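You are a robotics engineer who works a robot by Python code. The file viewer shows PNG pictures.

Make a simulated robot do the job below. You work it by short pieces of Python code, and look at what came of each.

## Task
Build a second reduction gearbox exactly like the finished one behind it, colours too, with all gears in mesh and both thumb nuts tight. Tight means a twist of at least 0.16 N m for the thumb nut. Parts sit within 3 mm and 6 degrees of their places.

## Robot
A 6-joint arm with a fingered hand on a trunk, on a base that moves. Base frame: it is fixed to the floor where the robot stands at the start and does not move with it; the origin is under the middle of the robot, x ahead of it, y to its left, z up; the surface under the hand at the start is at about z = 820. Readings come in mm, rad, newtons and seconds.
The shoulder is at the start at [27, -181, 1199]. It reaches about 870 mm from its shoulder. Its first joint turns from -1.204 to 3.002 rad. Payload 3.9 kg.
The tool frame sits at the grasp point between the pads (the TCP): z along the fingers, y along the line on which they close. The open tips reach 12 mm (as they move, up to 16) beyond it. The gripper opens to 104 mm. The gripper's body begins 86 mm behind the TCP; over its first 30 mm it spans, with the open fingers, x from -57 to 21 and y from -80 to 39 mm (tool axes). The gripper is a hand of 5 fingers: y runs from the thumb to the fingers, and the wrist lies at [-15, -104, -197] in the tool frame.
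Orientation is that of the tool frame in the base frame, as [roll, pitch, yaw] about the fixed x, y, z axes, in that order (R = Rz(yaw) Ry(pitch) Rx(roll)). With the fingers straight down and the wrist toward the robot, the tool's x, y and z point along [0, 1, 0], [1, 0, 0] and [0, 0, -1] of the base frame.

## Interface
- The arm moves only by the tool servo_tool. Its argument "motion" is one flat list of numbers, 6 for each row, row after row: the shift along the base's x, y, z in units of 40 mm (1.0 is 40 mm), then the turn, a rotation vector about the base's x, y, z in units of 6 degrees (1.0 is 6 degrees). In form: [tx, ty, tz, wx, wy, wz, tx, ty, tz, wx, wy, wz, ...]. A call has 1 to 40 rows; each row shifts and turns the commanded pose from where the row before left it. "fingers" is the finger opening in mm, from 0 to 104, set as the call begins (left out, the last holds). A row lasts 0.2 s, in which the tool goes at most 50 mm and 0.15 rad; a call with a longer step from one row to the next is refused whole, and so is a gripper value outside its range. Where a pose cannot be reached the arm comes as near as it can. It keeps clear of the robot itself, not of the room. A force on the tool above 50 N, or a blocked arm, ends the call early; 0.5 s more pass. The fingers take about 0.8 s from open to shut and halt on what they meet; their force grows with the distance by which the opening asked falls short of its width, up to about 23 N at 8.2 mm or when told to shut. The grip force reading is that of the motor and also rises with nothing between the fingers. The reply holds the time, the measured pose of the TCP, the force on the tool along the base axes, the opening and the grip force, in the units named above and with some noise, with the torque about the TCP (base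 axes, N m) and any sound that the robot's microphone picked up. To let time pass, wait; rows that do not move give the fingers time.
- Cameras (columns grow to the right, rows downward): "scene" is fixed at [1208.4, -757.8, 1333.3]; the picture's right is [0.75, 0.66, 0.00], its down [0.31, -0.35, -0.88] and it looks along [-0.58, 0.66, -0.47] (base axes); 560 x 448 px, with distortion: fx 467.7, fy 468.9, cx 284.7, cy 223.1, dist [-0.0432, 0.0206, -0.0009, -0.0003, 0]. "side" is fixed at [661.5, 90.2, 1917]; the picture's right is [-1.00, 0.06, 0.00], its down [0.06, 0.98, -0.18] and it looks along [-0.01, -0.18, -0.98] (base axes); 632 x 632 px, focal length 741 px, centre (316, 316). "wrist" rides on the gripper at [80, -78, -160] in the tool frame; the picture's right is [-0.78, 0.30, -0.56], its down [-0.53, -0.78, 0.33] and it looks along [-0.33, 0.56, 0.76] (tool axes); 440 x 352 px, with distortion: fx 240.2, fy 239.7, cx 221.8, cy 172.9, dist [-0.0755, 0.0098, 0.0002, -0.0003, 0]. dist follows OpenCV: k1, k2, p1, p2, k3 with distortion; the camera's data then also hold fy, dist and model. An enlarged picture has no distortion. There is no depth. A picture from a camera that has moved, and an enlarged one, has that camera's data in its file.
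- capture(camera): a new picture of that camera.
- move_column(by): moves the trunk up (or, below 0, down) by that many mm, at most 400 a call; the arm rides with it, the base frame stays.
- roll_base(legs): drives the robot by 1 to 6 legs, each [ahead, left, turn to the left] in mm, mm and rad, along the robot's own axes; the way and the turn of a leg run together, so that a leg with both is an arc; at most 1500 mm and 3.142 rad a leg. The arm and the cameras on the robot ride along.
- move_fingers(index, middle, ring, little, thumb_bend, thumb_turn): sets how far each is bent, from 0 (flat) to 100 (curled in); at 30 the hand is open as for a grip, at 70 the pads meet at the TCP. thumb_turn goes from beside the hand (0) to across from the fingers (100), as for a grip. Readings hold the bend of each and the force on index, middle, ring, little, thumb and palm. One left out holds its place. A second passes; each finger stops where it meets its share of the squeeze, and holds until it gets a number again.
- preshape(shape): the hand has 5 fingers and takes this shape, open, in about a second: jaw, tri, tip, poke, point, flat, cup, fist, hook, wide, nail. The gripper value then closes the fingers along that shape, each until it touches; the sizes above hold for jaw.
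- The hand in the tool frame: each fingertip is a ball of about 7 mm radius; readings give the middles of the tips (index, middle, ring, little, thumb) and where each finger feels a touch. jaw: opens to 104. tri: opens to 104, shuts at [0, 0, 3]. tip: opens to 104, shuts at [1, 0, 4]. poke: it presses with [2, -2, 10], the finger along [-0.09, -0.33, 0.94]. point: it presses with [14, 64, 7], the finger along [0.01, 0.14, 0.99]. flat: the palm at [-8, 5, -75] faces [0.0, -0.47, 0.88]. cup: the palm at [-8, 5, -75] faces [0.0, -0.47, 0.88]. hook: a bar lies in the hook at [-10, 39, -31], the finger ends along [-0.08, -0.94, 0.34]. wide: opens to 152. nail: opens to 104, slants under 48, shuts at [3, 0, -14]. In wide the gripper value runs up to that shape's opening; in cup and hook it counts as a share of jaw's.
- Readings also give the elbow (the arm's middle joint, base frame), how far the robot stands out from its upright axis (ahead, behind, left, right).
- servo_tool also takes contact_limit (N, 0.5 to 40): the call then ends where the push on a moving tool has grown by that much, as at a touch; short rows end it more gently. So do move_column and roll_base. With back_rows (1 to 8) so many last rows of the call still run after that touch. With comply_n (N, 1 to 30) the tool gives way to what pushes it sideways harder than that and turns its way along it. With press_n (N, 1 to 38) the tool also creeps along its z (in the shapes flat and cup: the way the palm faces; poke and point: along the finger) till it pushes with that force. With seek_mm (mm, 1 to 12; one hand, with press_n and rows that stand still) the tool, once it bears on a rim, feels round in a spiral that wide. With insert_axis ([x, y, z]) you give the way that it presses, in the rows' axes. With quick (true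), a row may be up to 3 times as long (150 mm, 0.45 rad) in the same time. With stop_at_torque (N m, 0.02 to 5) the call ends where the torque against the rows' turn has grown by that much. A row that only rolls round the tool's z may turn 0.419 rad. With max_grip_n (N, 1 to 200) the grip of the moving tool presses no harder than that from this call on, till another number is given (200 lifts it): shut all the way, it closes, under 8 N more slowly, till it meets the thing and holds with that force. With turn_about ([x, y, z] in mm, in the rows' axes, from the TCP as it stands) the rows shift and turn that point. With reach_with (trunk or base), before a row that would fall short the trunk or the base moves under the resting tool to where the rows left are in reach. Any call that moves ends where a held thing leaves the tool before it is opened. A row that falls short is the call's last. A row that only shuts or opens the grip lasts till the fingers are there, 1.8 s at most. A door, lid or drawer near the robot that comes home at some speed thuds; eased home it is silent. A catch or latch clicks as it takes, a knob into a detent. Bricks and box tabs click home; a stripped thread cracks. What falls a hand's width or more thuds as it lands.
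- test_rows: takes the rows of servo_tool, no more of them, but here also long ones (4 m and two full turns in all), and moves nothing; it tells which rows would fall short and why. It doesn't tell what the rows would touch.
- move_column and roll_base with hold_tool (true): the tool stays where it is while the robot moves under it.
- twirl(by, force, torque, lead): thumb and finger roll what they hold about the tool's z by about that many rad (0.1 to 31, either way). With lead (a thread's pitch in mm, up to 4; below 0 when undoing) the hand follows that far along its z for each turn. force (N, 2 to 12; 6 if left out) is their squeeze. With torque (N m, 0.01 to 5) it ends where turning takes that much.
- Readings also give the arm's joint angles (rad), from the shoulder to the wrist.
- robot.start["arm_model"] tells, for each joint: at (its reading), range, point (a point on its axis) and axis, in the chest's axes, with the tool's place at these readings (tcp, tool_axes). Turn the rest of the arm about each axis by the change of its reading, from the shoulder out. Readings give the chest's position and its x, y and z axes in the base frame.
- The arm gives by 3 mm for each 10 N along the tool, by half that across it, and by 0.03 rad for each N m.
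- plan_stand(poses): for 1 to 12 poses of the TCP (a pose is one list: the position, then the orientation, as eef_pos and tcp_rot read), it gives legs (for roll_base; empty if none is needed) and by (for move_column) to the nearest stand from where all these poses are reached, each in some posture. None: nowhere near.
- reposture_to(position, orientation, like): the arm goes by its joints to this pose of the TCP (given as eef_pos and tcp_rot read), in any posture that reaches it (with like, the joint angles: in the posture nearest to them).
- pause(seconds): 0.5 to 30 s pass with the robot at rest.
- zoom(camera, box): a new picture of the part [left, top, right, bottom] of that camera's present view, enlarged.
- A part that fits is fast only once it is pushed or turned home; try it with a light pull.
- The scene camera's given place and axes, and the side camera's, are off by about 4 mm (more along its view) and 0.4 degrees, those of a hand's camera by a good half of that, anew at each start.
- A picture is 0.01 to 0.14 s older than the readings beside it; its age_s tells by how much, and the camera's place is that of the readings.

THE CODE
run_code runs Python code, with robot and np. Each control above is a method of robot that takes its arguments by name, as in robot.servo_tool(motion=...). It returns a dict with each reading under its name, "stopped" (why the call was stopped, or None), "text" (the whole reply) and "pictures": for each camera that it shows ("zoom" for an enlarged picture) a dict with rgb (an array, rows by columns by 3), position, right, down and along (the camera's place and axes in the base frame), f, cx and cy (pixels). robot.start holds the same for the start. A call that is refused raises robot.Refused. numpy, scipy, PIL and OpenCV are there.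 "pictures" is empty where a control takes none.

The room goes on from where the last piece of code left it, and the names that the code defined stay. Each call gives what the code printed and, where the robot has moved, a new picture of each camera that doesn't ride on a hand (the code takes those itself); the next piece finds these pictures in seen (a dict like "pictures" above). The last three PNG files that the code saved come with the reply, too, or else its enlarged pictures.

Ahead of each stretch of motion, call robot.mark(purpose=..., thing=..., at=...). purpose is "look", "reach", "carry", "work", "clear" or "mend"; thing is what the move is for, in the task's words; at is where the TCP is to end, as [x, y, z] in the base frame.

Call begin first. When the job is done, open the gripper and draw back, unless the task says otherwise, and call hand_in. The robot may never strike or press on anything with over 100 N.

Request:
begin()

```text
The code runs in /workdir/runs/start0.
clock: 0.0
eef_pos: [385.4, -234.1, 1065.1]
tcp_rot: [-3.142, -0.001, 1.57]
ft_force: [0.2, -0.4, -0.7]
ft_torque: [0.03, -0.01, -0.05]
finger_gap: 103.7
grasp_force: 0.1
shape: jaw
bend: [30.0, 30.0, 30.0, 30.0, 30.0, 97.0]
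finger forces: [0.0, 0.0, 0.0, 0.0, 0.0, 0.0]
fingertips: [[6.3, 58.0, 2.3], [-10.8, 59.1, 3.8], [-27.7, 59.0, 0.2], [-42.7, 56.6, -19.2], [0.2, -58.8, 2.0]]
joint angles: [0.709, 0.86, 0.0, 2.299, -2.145, 2.021, -2.552]
elbow: [179.2, -432.9, 1043.9]
trunk travel left (down, up): [-304.0, 153.0]
robot x, y, heading: [0.5, -0.8, 0.003]
stands out: [461.0, 284.0, 284.0, 516.0]
chest position: [-12.9, -3.9, 1201.1]
chest axes: [[0.998, 0.0002, -0.0635], [0.0, 1.0, 0.0032], [0.0635, -0.0031, 0.998]]
at 0 s; pictures: scene, side
```

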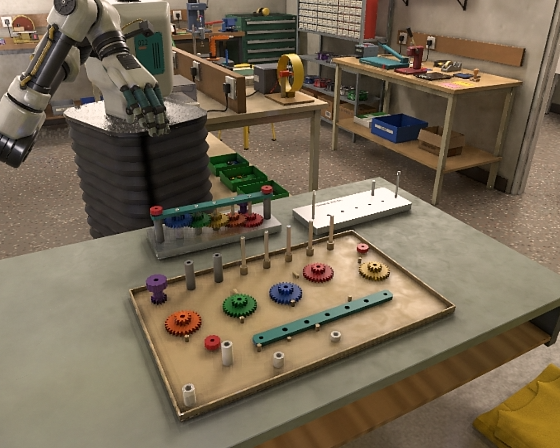

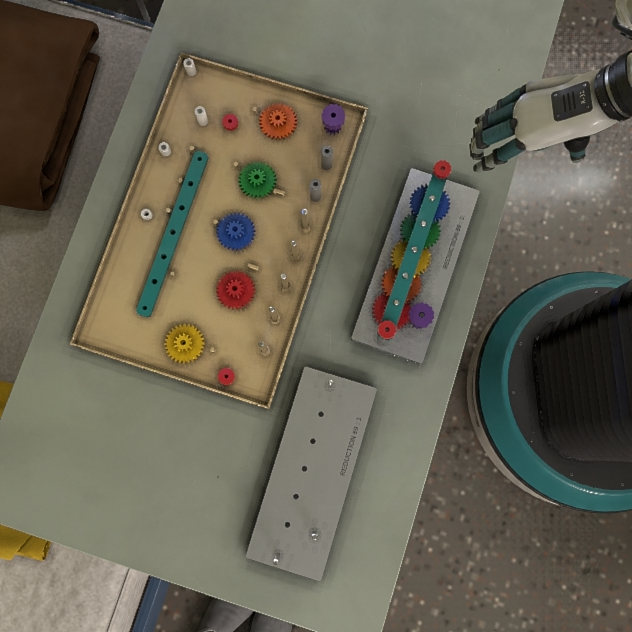

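```python
import json, numpy as np
from PIL import Image
print({k:(v if k not in('pictures',) else list(v.keys())) for k,v in robot.start.items()})
for c,p in robot.start['pictures'].items():
    print(c,{k:v for k,v in p.items() if k!='rgb'})
z1=robot.zoom(camera='scene',box=[135,165,295,275])
z2=robot.zoom(camera='side',box=[320,155,520,375])
z3=robot.zoom(camera='scene',box=[280,150,420,240])
for z in (z1,z2,z3):
    p=z['pictures']['zoom']; print(p['rgb'].shape,{k:v for k,v in p.items() if k!='rgb'})
```

```text
{'stopped': None, 'text': 'clock: 0.0\neef_pos: [385.4, -234.1, 1065.1]\ntcp_rot: [-3.142, -0.001, 1.57]\nft_force: [0.2, -0.4, -0.7]\nft_torque: [0.03, -0.01, -0.05]\nfinger_gap: 103.7\ngrasp_force: 0.1\nshape: jaw\nbend: [30.0, 30.0, 30.0, 30.0, 30.0, 97.0]\nfinger forces: [0.0, 0.0, 0.0, 0.0, 0.0, 0.0]\nfingertips: [[6.3, 58.0, 2.3], [-10.8, 59.1, 3.8], [-27.7, 59.0, 0.2], [-42.7, 56.6, -19.2], [0.2, -58.8, 2.0]]\njoint angles: [0.709, 0.86, 0.0, 2.299, -2.145, 2.021, -2.552]\nelbow: [179.2, -432.9, 1043.9]\ntrunk travel left (down, up): [-304.0, 153.0]\nrobot x, y, heading: [0.5, -0.8, 0.003]\nstands out: [461.0, 284.0, 284.0, 516.0]\nchest position: [-12.9, -3.9, 1201.1]\nchest axes: [[0.998, 0.0002, -0.0635], [0.0, 1.0, 0.0032], [0.0635, -0.0031, 0.998]]', 'clock': 0.0, 'eef_pos': [385.4, -234.1, 1065.1], 'tcp_rot': [-3.142, -0.001, 1.57], 'ft_force': [0.2, -0.4, -0.7], 'ft_torque': [0.03, -0.01, -0.05], 'finger_gap': 103.7, 'grasp_force': 0.1, 'shape': 'jaw', 'bend': [30.0, 30.0, 30.0, 30.0, 30.0, 97.0], 'finger forces': [0.0, 0.0, 0.0, 0.0, 0.0, 0.0], 'fingertips': [[6.3, 58.0, 2.3], [-10.8, 59.1, 3.8], [-27.7, 59.0, 0.2], [-42.7, 56.6, -19.2], [0.2, -58.8, 2.0]], 'joint angles': [0.709, 0.86, 0.0, 2.299, -2.145, 2.021, -2.552], 'elbow': [179.2, -432.9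, 1043.9], 'trunk travel left (down, up)': [-304.0, 153.0], 'robot x, y, heading': [0.5, -0.8, 0.003], 'stands out': [461.0, 284.0, 284.0, 516.0], 'chest position': [-12.9, -3.9, 1201.1], 'chest axes': [[0.998, 0.0002, -0.0635], [0.0, 1.0, 0.0032], [0.0635, -0.0031, 0.998]], 'pictures': ['scene', 'wrist', 'side'], 'arm_model': {'at': [0.70791, 0.85957, 0.0, 2.2979, -2.14466, 2.02074, -2.55115], 'range': [[-1.15192, 2.96706], [-0.40143, 2.56563], [0.0, 0.0], [0.03491, 2.51327], [-2.86234, 2.86234], [-2.00713, 2.00713], [-3.00197, 3.00197]], 'point': [[38.8, -107.8, 1.4], [38.8, -177.5, 1.6], [81.0, -252.9, -47.4], [202.0, -428.7, -142.2], [254.2, -396.5, -61.3], [286.8, -241.1, 83.8], [322.6, -241.3, 42.1]], 'axis': [[-0.0002, -1.0, 0.0031], [-0.7591, -0.0019, -0.651], [0.0, 0.0, 0.0], [-0.4933, -0.6508, 0.5771], [0.2847, 0.5061, 0.8141], [-0.4224, 0.8286, -0.3674], [0.651, -0.0046, -0.759]], 'slides': [False, False, False, False, False, False, False], 'tcp': [403.5, -227.2, -106.5], 'tool_axes': [[0.0002, 1.0, -0.0059], [0.998, 0.0001, 0.0632], [0.0632, -0.0059, -0.998]]}}
scene {'position': array([1208.4, -757.8, 1333.3]), 'right': array([0.7527, 0.6583, 0.    ]), 'down': array([ 0.3101, -0.3546, -0.8821]), 'along': array([-0.5807,  0.664 , -0.471 ]), 'f': 467.7, 'cx': 284.7, 'cy': 223.1, 'fy': 468.9, 'dist': array([-0.0432,  0.0206, -0.0009, -0.0003,  0.    ]), 'model': 'radial', 'age_s': 0.069}
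wrist {'position': array([ 307.6, -152.5, 1225.4]), 'right': array([ 0.296 , -0.7774,  0.5551]), 'down': array([-0.7775, -0.5337, -0.3328]), 'along': array([ 0.5549, -0.333 , -0.7623]), 'f': 240.2, 'cx': 221.8, 'cy': 172.9, 'fy': 239.7, 'dist': array([-0.0755,  0.0098,  0.0002, -0.0003,  0.    ]), 'model': 'radial', 'age_s': 0.089}
side {'position': array([ 661.5,   90.2, 1917. ]), 'right': array([-0.9981,  0.0618,  0.    ]), 'down': array([ 0.0609,  0.9825, -0.1763]), 'along': array([-0.0109, -0.1759, -0.9843]), 'f': 741.2, 'cx': 316.0, 'cy': 316.0, 'age_s': 0.074}
(445, 560, 3) {'position': array([1208.4, -757.8, 1333.3]), 'right': array([0.7527, 0.6583, 0.    ]), 'down': array([ 0.3101, -0.3546, -0.8821]), 'along': array([-0.5807,  0.664 , -0.471 ]), 'f': 1630.3, 'cx': 524.1, 'cy': 233.3, 'age_s': 0.069}
(632, 632, 3) {'position': array([ 661.5,   90.2, 1917. ]), 'right': array([-0.9981,  0.0618,  0.    ]), 'down': array([ 0.0609,  0.9825, -0.1763]), 'along': array([-0.0109, -0.1759, -0.9843]), 'f': 2129.3, 'cx': 17.2, 'cy': 462.5, 'age_s': 0.074}
(445, 560, 3) {'position': array([1208.4, -757.8, 1333.3]), 'right': array([0.7527, 0.6583, 0.    ]), 'down': array([ 0.3101, -0.3546, -0.8821]), 'along': array([-0.5807,  0.664 , -0.471 ]), 'f': 1862.9, 'cx': 18.8, 'cy': 334.5, 'age_s': 0.069}
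at 0 s; pictures: 002_zoom.png, 003_zoom.png, 004_zoom.png
```

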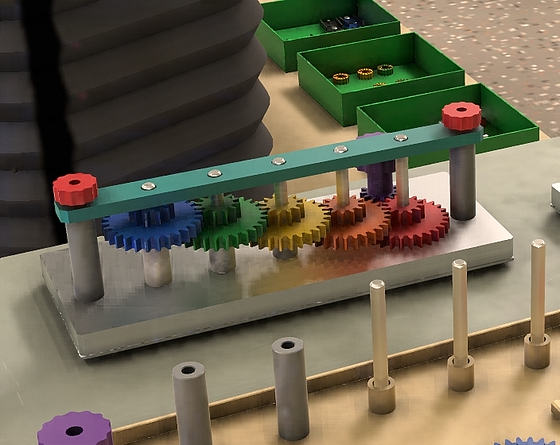

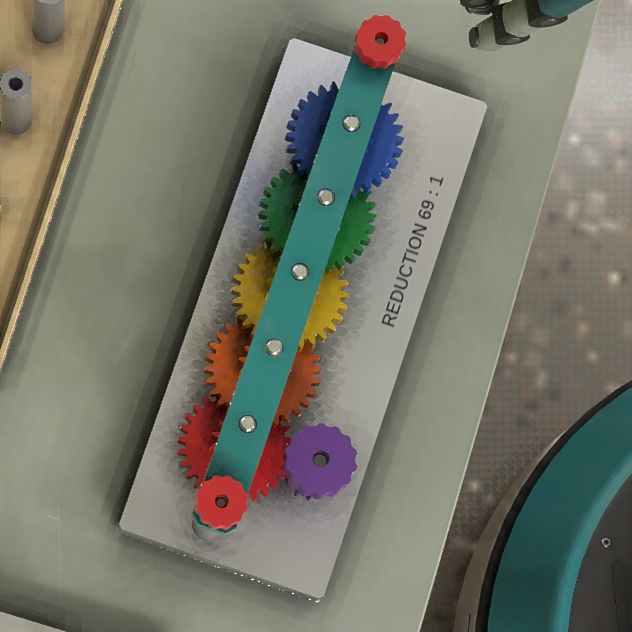

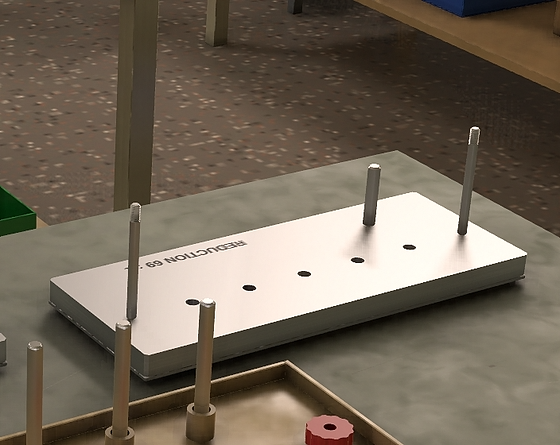

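```python
def Z(cam,box,name=None,scale=2):
    p=robot.zoom(camera=cam,box=box)['pictures']['zoom']
    if name:
        im=Image.fromarray(p['rgb']); im=im.resize((int(im.width*scale),int(im.height*scale)),Image.LANCZOS); im.save(name)
    return p
m1=Z('scene',[145,190,225,254],'a.png')
m2=Z('scene',[205,180,285,244],'b.png')
m3=Z('side',[355,265,455,365],'c.png',1.6)
```

```text
at 0 s; pictures: a.png, b.png, c.png
```

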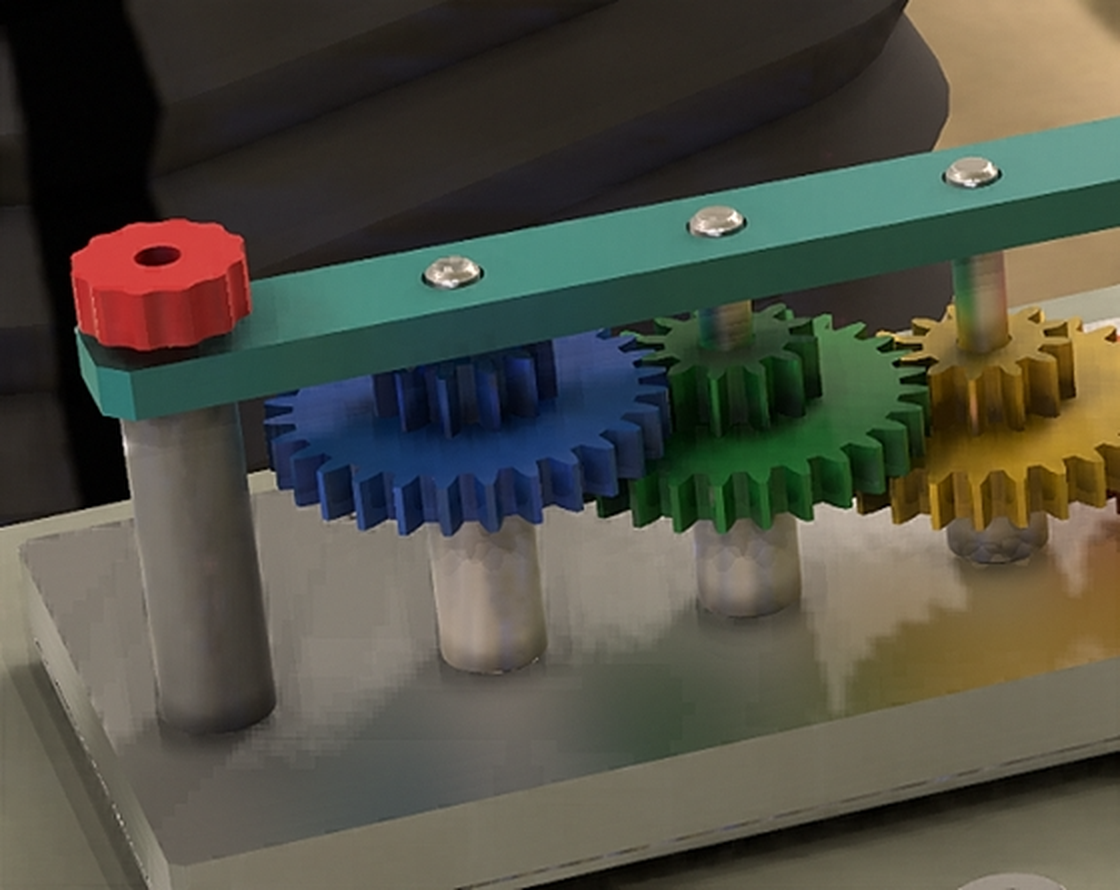

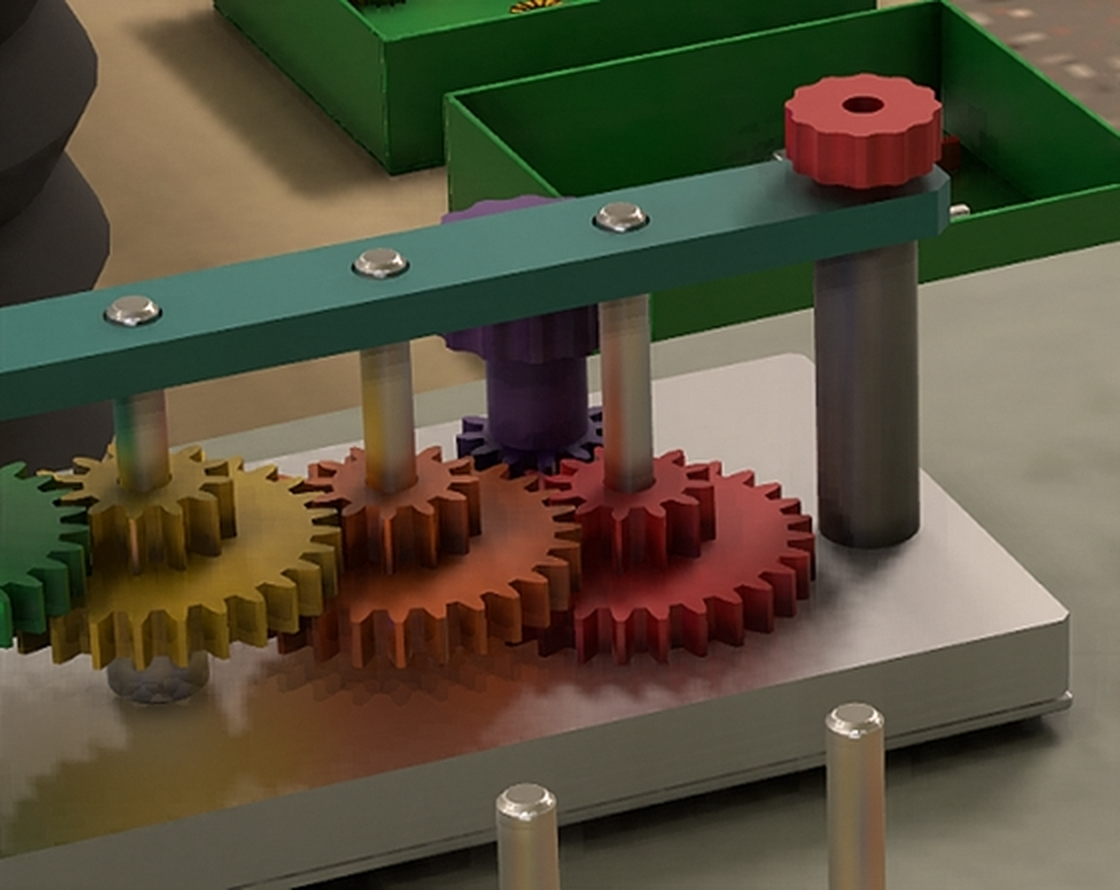

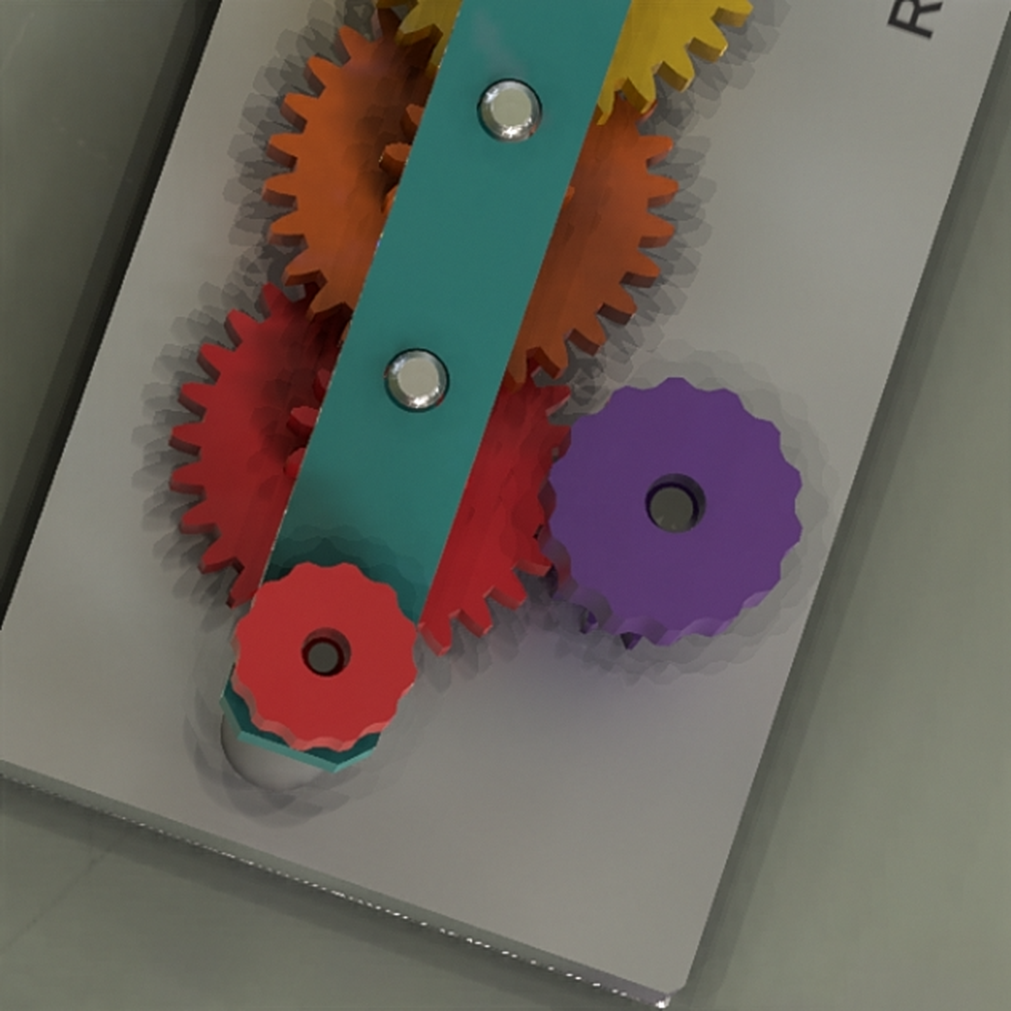

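```python
t1=Z('scene',[130,240,270,352],'a.png')
t2=Z('scene',[160,310,310,420],'b.png')
t3=Z('scene',[255,205,405,325],'c.png')
```

```text
at 0 s; pictures: a.png, b.png, c.png
```

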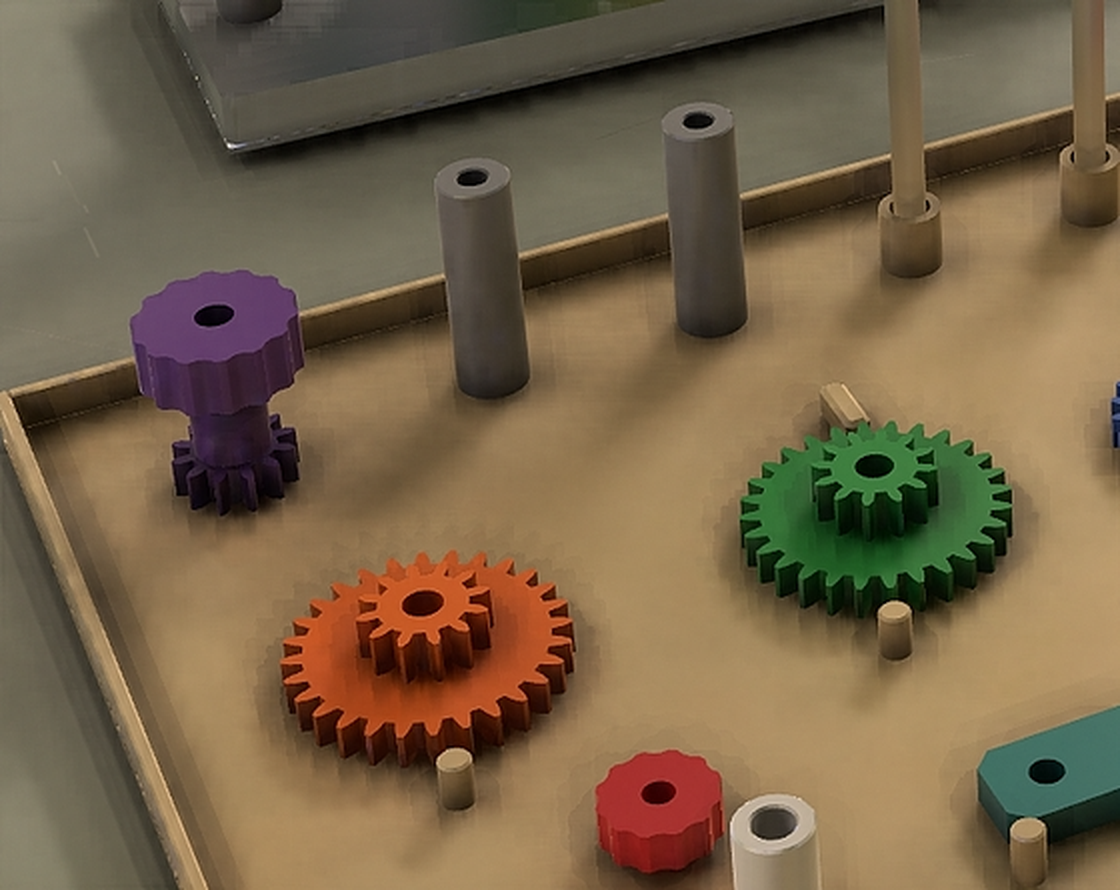

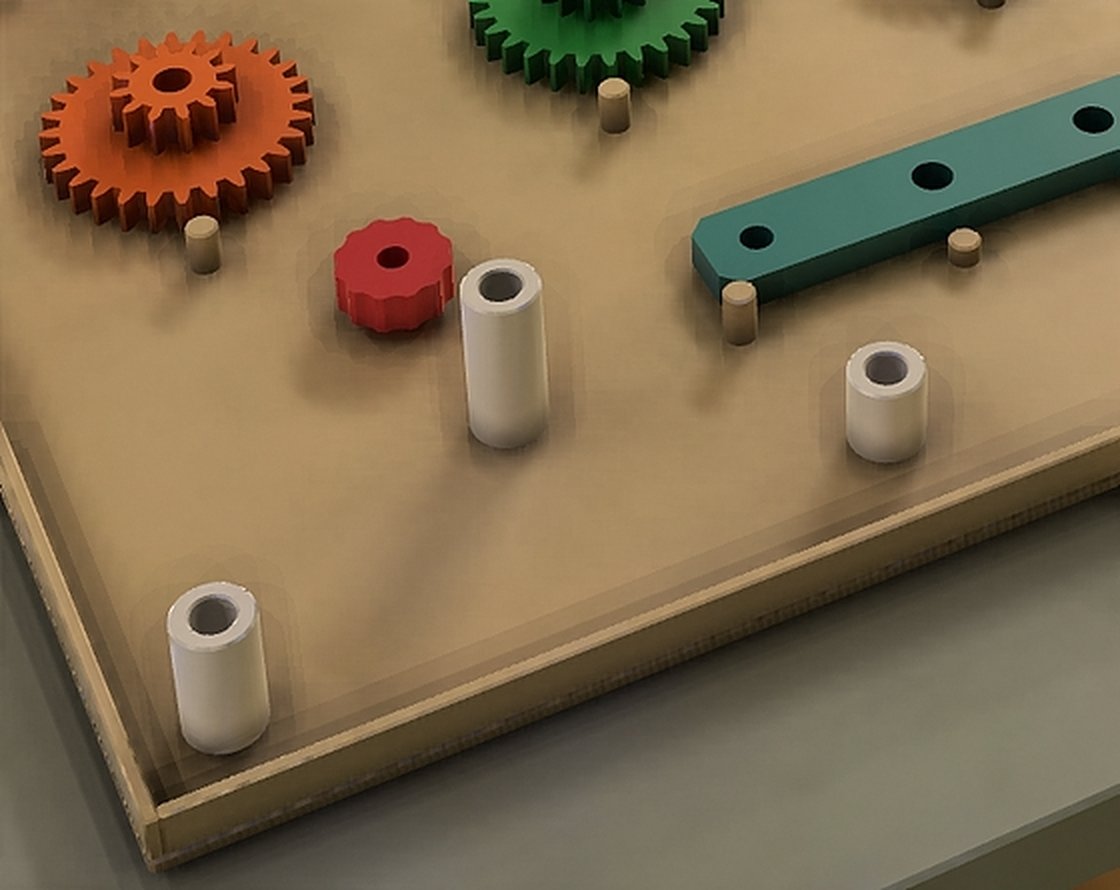

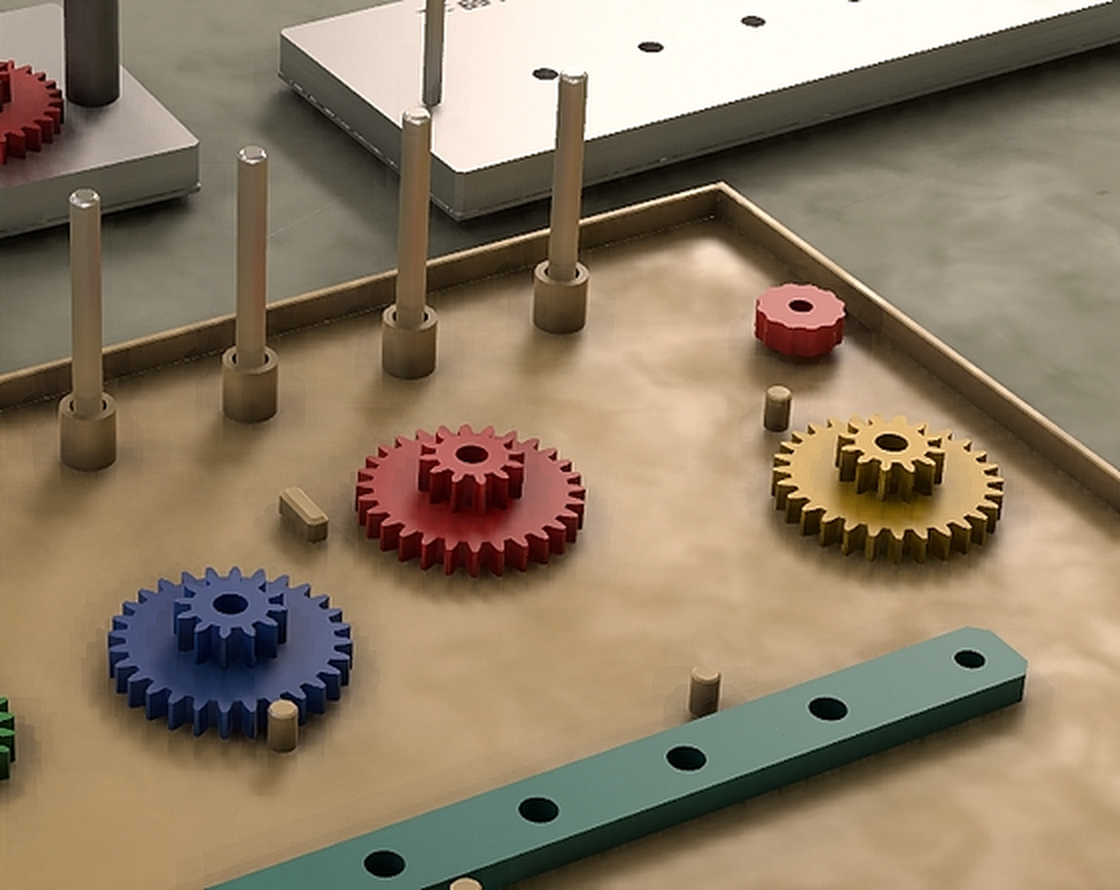

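```python
s1=Z('side',[160,45,375,260],'a.png',1.8)
s2=Z('side',[110,195,325,410],'b.png',1.8)
s3=Z('side',[200,360,425,585],'c.png',1.8)
```

```text
at 0 s; pictures: a.png, b.png, c.png
```

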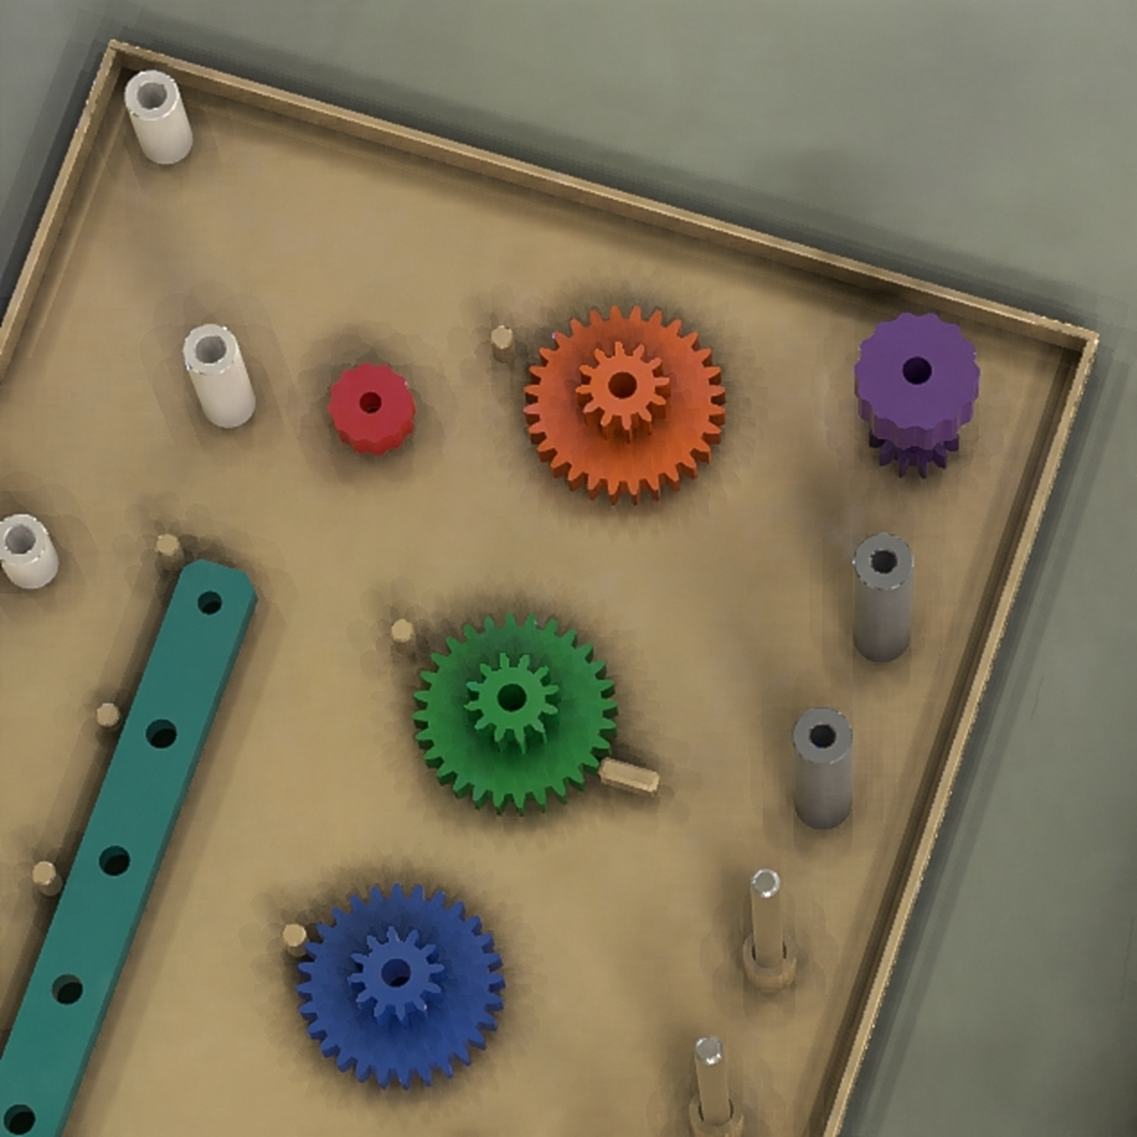

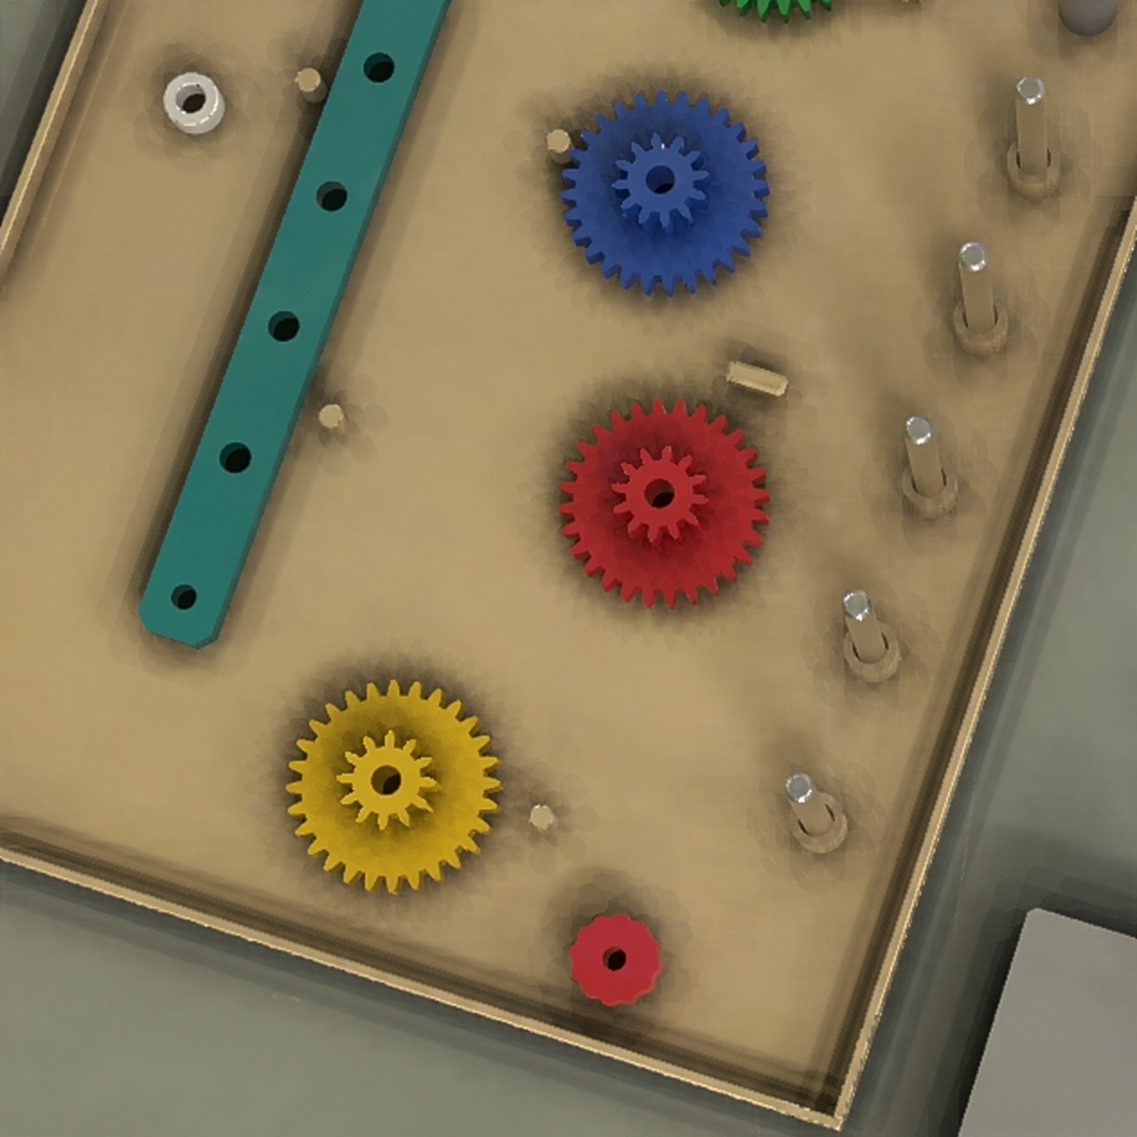

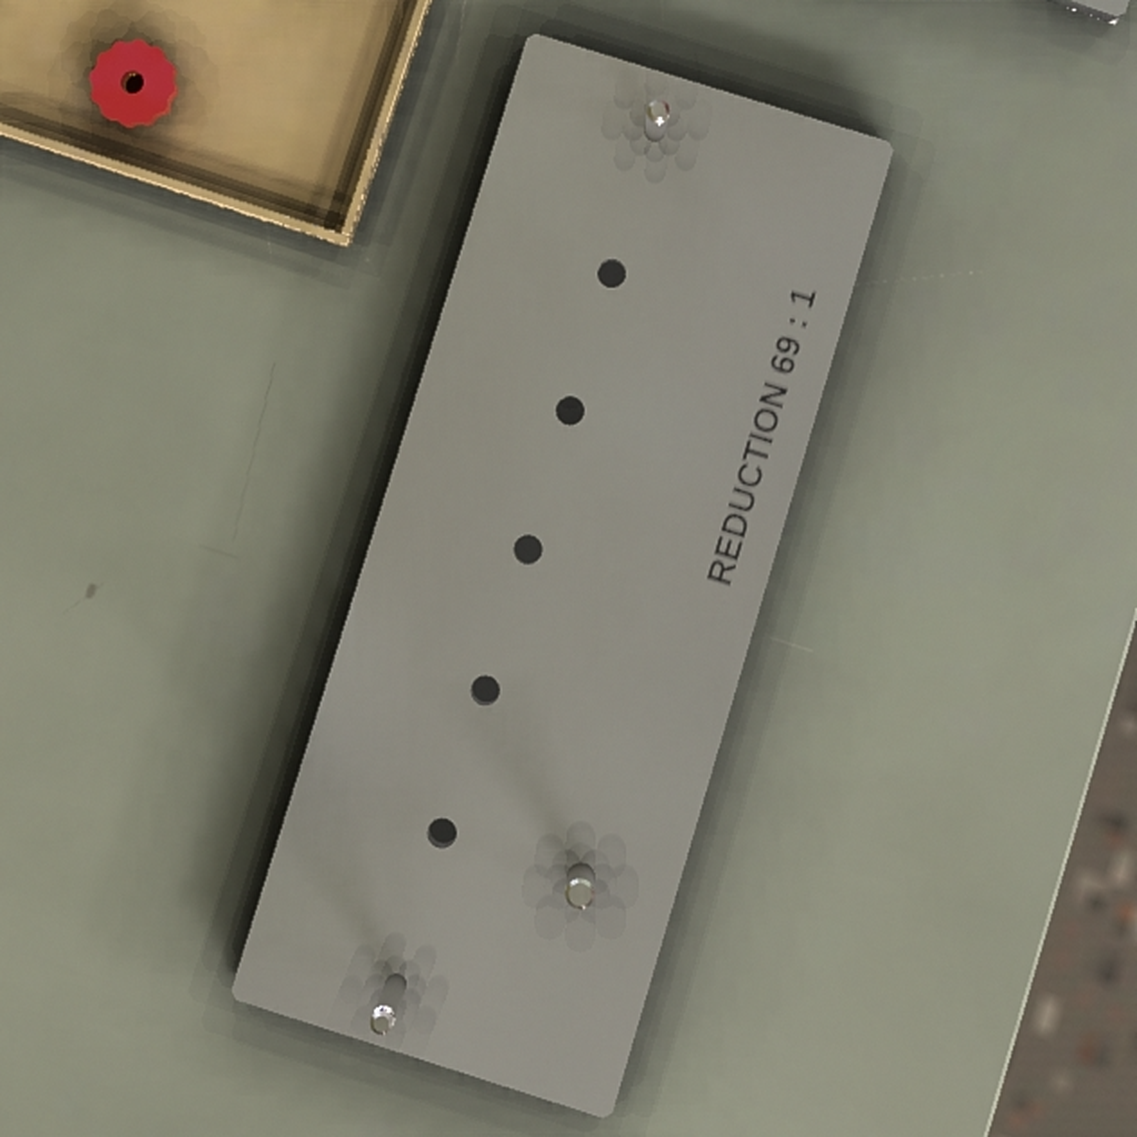

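```python
w=robot.capture(camera='wrist')['pictures']['wrist']
Image.fromarray(w['rgb']).resize((1100,880),Image.LANCZOS).save('a.png')
h1=Z('scene',[60,20,210,140],'b.png')
h2=Z('side',[455,30,632,207],'c.png',1.6)
```

```text
at 0 s; pictures: a.png, b.png, c.png
```

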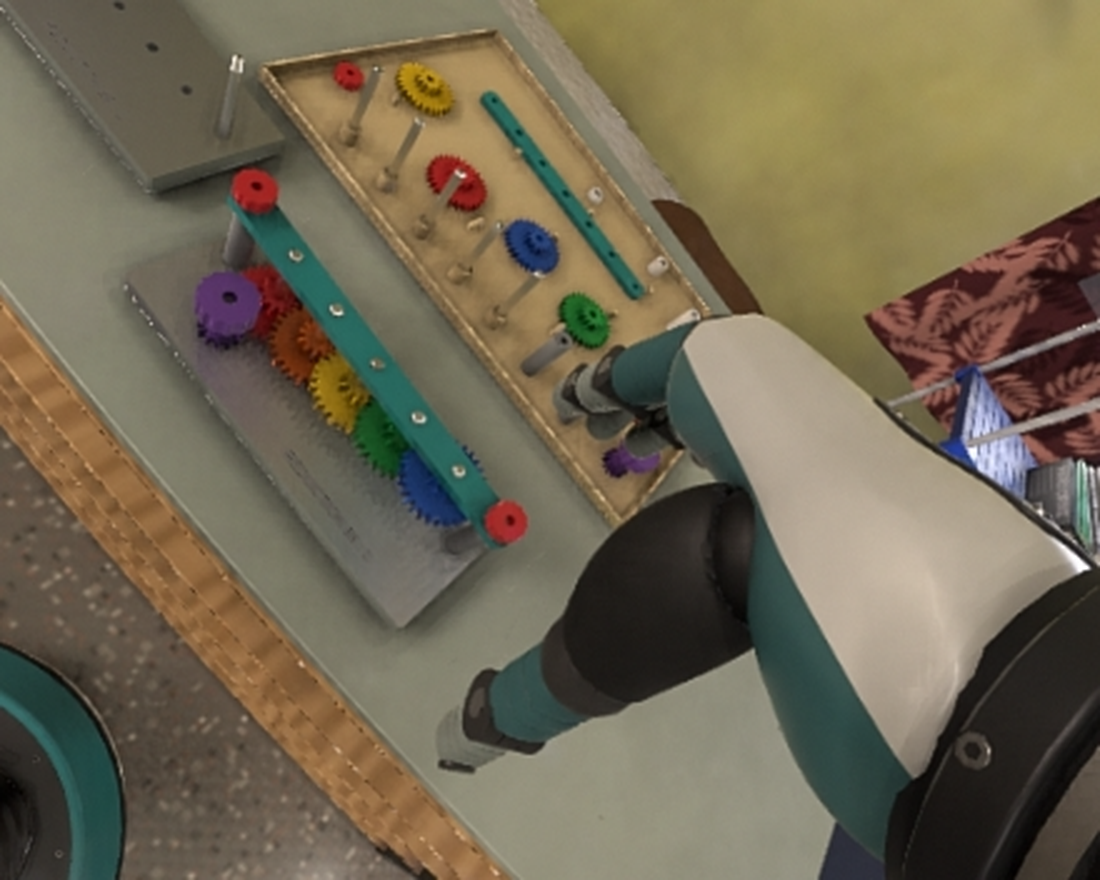

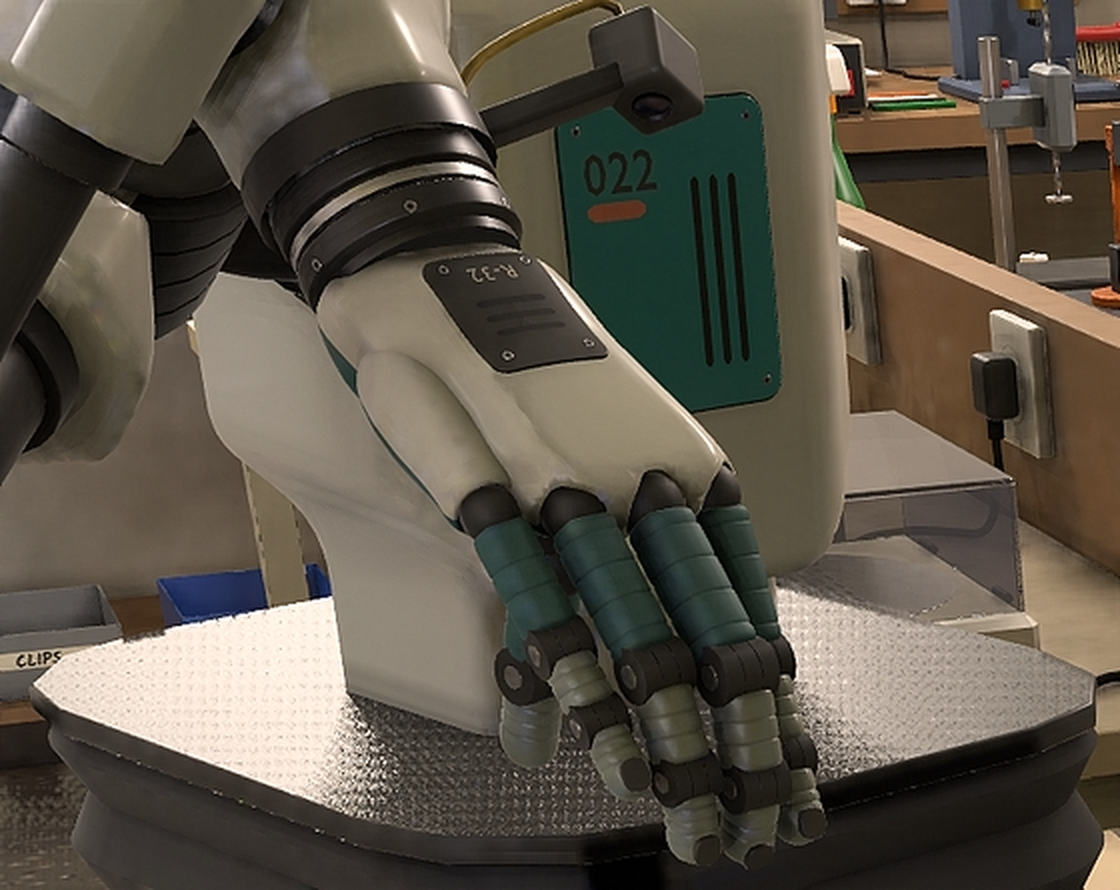

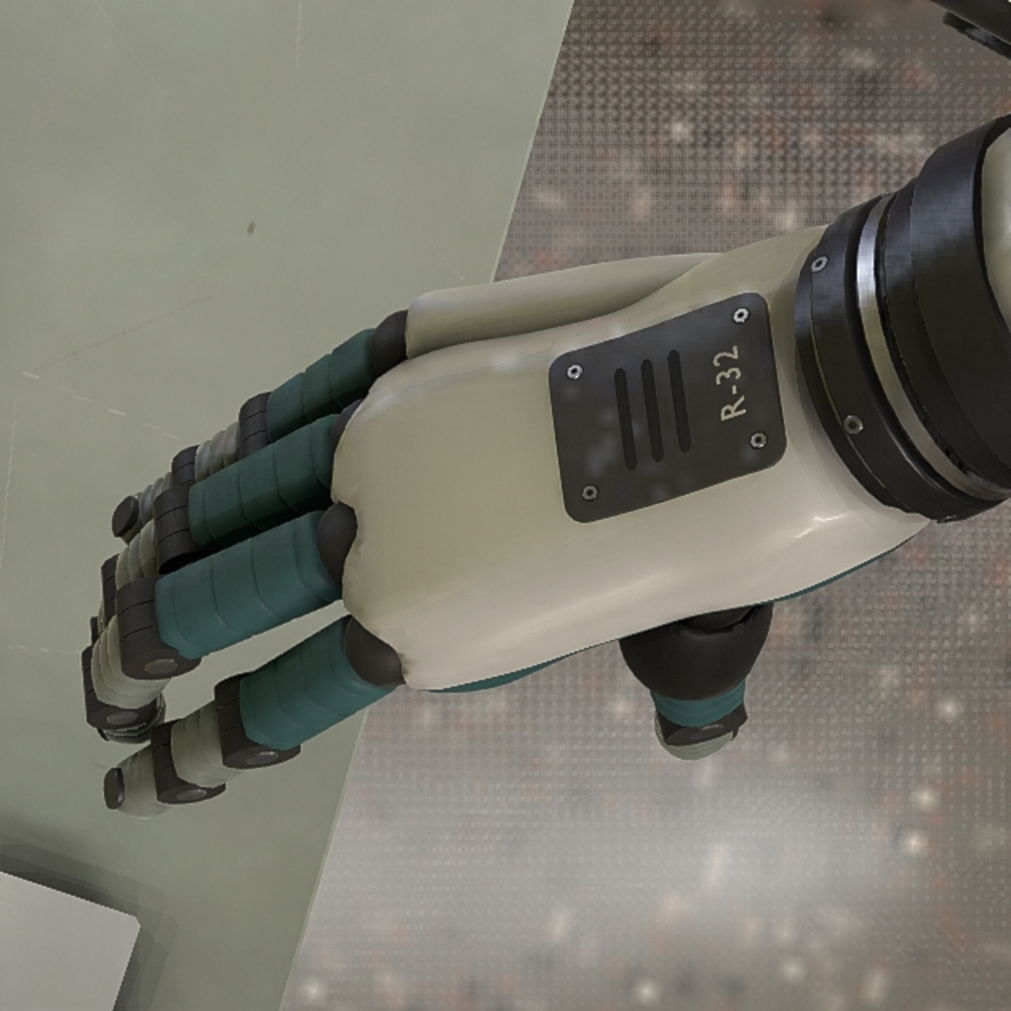

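```python
import cv2
from scipy.spatial.transform import Rotation as Rot
from scipy.optimize import least_squares
np.set_printoptions(precision=2,suppress=True,linewidth=160)
def nrm(p,u,v,s=1):
    # pixel (in picture scaled by s) -> normalized coords
    u=(u+0.5)/s-0.5; v=(v+0.5)/s-0.5
    return np.array([(u-p['cx'])/p['f'],(v-p['cy'])/p['f']])
def camRt(p):
    R=np.array([p['right'],p['down'],p['along']]); U,_,V=np.linalg.svd(R); return U@V,np.array(p['position'],float)
CAM0={c:camRt(robot.start['pictures'][c]) for c in('scene','side')}
CAM=dict(CAM0)
def rayn(Rt,n):
    d=Rt[0].T@np.array([n[0],n[1],1.]); return Rt[1],d/np.linalg.norm(d)
def tri(rays):
    A=np.zeros((3,3));b=np.zeros(3)
    for o,d in rays:
        M=np.eye(3)-np.outer(d,d);A+=M;b+=M@o
    X=np.linalg.solve(A,b)
    return X,[np.linalg.norm(np.cross(X-o,d)) for o,d in rays]
def onz(ray,z):
    o,d=ray; return o+d*(z-o[2])/d[2]
z3p=z3['pictures']['zoom']
obs={
'purple':((t1,213,315,2),(s1,917,370,1.8)),
'pil1':((t1,472,177,2),(s1,883,561,1.8)),
'pil2':((t1,698,120,2),(s1,822,735,1.8)),
'orange':((t1,422,602,2),(s1,622,384,1.8)),
'green':((t1,874,465,2),(s1,512,696,1.8)),
'nut1':((t1,658,792,2),(s1,370,402,1.8)),
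'sp4':((t2,501,285,2),(s1,210,349,1.8)),
'sp3':((t2,213,614,2),(s1,152,95,1.8)),
'sp2':((t2,886,368,2),(s1,20,540,1.8)),
'br0':((t2,757,237,2),(s1,209,602,1.8)),
'br1':((t2,932,175,2),(s1,161,733,1.8)),
'br2':((t3,384,863,2),(s2,378,67,1.8)),
'br3':((t3,538,810,2),(s2,331,196,1.8)),
'br4':((t3,686,758,2),(s2,283,326,1.8)),
'br5':((t3,827,709,2),(s2,235,457,1.8)),
'br6':((t3,969,659,2),(s2,183,597,1.8)),
'blue':((t3,230,603,2),(s2,660,179,1.8)),
'red':((t3,472,455,2),(s2,660,492,1.8)),
'yellow':((t3,890,442,2),(s2,386,779,1.8)),
'nut2':((t3,800,305,2),(s2,615,959,1.8)),
'sh2':((t3,85,197,2),(s2,972,256,1.8)),
'sh3':((t3,253,153,2),(s2,918,430,1.8)),
'sh4':((t3,416,115,2),(s2,856,604,1.8)),
'sh5':((t3,573,76,2),(s2,799,787,1.8)),
'h1':((z3p,192,302,1),(s3,611,273,1.8)),
'h2':((z3p,249,288,1),(s3,570,410,1.8)),
'h3':((z3p,304,274,1),(s3,528,549,1.8)),
'h4':((z3p,357,260,1),(s3,485,690,1.8)),
'h5':((z3p,409,247,1),(s3,442,832,1.8)),
'st1':((z3p,135,205,1),(s3,658,110,1.8)),
'st2':((z3p,474,129,1),(s3,383,1019,1.8)),
'pin':((z3p,373,166,1),(s3,579,892,1.8)),
}
P0={}
for k,(a,b) in obs.items():
    X,e=tri([rayn(CAM['scene'],nrm(*a)),rayn(CAM['side'],nrm(*b))]); P0[k]=X
    print(k,X,np.round(e,2))
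```

```text
purple [ 604.49 -404.2   868.21] [0.51 0.51]
pil1 [ 618.22 -342.55  879.68] [0.7 0.7]
pil2 [ 638.3  -292.71  879.59] [0.82 0.82]
orange [ 689.51 -417.06  842.79] [0.42 0.42]
green [ 726.02 -323.54  842.38] [0.63 0.63]
nut1 [ 763.81 -418.63  837.1 ] [0.38 0.38]
sp4 [ 807.01 -426.38  860.84] [0.15 0.15]
sp3 [ 822.75 -511.09  852.23] [0.24 0.24]
sp2 [ 866.3  -379.57  842.8 ] [0.44 0.44]
br0 [ 813.55 -361.34  833.  ] [0.52 0.52]
br1 [ 828.62 -322.24  832.92] [0.77 0.77]
br2 [ 843.24 -284.66  832.86] [1.09 1.09]
br3 [ 857.73 -247.14  832.39] [1.3 1.3]
br4 [ 872.29 -209.62  832.32] [1.47 1.47]
br5 [ 886.73 -172.31  832.06] [1.65 1.65]
br6 [ 901.98 -132.96  831.93] [2. 2.]
blue [ 762.55 -243.43  841.98] [1.22 1.22]
red [ 766.31 -152.71  841.  ] [1.44 1.44]
yellow [844.71 -76.41 841.23] [2.23 2.23]
nut2 [784.04 -23.45 834.63] [2.45 2.45]
sh2 [ 674.33 -198.39  902.23] [1.38 1.38]
sh3 [ 691.12 -151.76  902.  ] [1.63 1.63]
sh4 [ 709.68 -106.06  901.56] [1.95 1.95]
sh5 [726.96 -58.5  900.8 ] [2.08 2.08]
h1 [649.19  39.58 837.45] [2.85 2.85]
h2 [663.19  77.43 836.97] [2.89 2.89]
h3 [677.2  115.27 836.79] [3.09 3.09]
h4 [691.18 153.05 836.9 ] [3.46 3.46]
h5 [705.25 190.8  836.67] [3.54 3.54]
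st1 [634.74   0.24 908.33] [2.56 2.56]
st2 [719.82 229.79 907.31] [3.68 3.68]
pin [667.37 204.56 876.07] [4.03 4.03]
at 0 s; pictures: none, as the robot has not moved
```

```python
sp=robot.start['pictures']['side']
for uv in [(565,0),(385,632),(475,316)]:
    print(onz(rayn(CAM['side'],nrm(sp,*uv)),820))
yaw0=np.arctan2(151.2,56.06); print(yaw0)
def pose(p,yaw): return [float(p[0]),float(p[1]),float(p[2]),-np.pi,0.,float(yaw)]
poses=[pose([705,191,840],yaw0),pose([720,230,940],yaw0),pose([705,191,980],yaw0),pose([823,-511,845],yaw0),pose([604,-404,860],yaw0),pose([857,-247,830],yaw0),pose([845,-76,835],yaw0),pose([866,-380,835],yaw0)]
r=robot.plan_stand(poses=poses); print(r['text'])
for i,p in enumerate(poses):
    print(i,robot.plan_stand(poses=[p])['text'])
r=robot.capture(camera='scene'); print(r['text'])
q=Z('scene',[0,60,330,300],'a.png')
```

```text
[ 212.48 -602.39  820.  ]
[580.88 347.69 820.  ]
[410.74 -91.08 820.  ]
1.2157417624569564
legs: None
by: None
0 legs: [[75.0, 150.0, 0.0], [0.0, 0.0, 0.262]]
by: -100.0
1 legs: [[75.0, 150.0, 0.0], [0.0, 0.0, 0.262]]
by: -100.0
2 legs: [[75.0, 150.0, 0.0], [0.0, 0.0, 0.262]]
by: 0.0
3 legs: [[75.0, -150.0, 0.0], [0.0, 0.0, 0.262]]
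by: -200.0
4 legs: []
by: -100.0
5 legs: [[150.0, 75.0, 0.0]]
by: -200.0
6 legs: [[150.0, 75.0, 0.0]]
by: -200.0
7 legs: [[75.0, -150.0, 0.0], [0.0, 0.0, 0.524]]
by: -200.0
taken
at 0 s; pictures: scene, side, a.png
```

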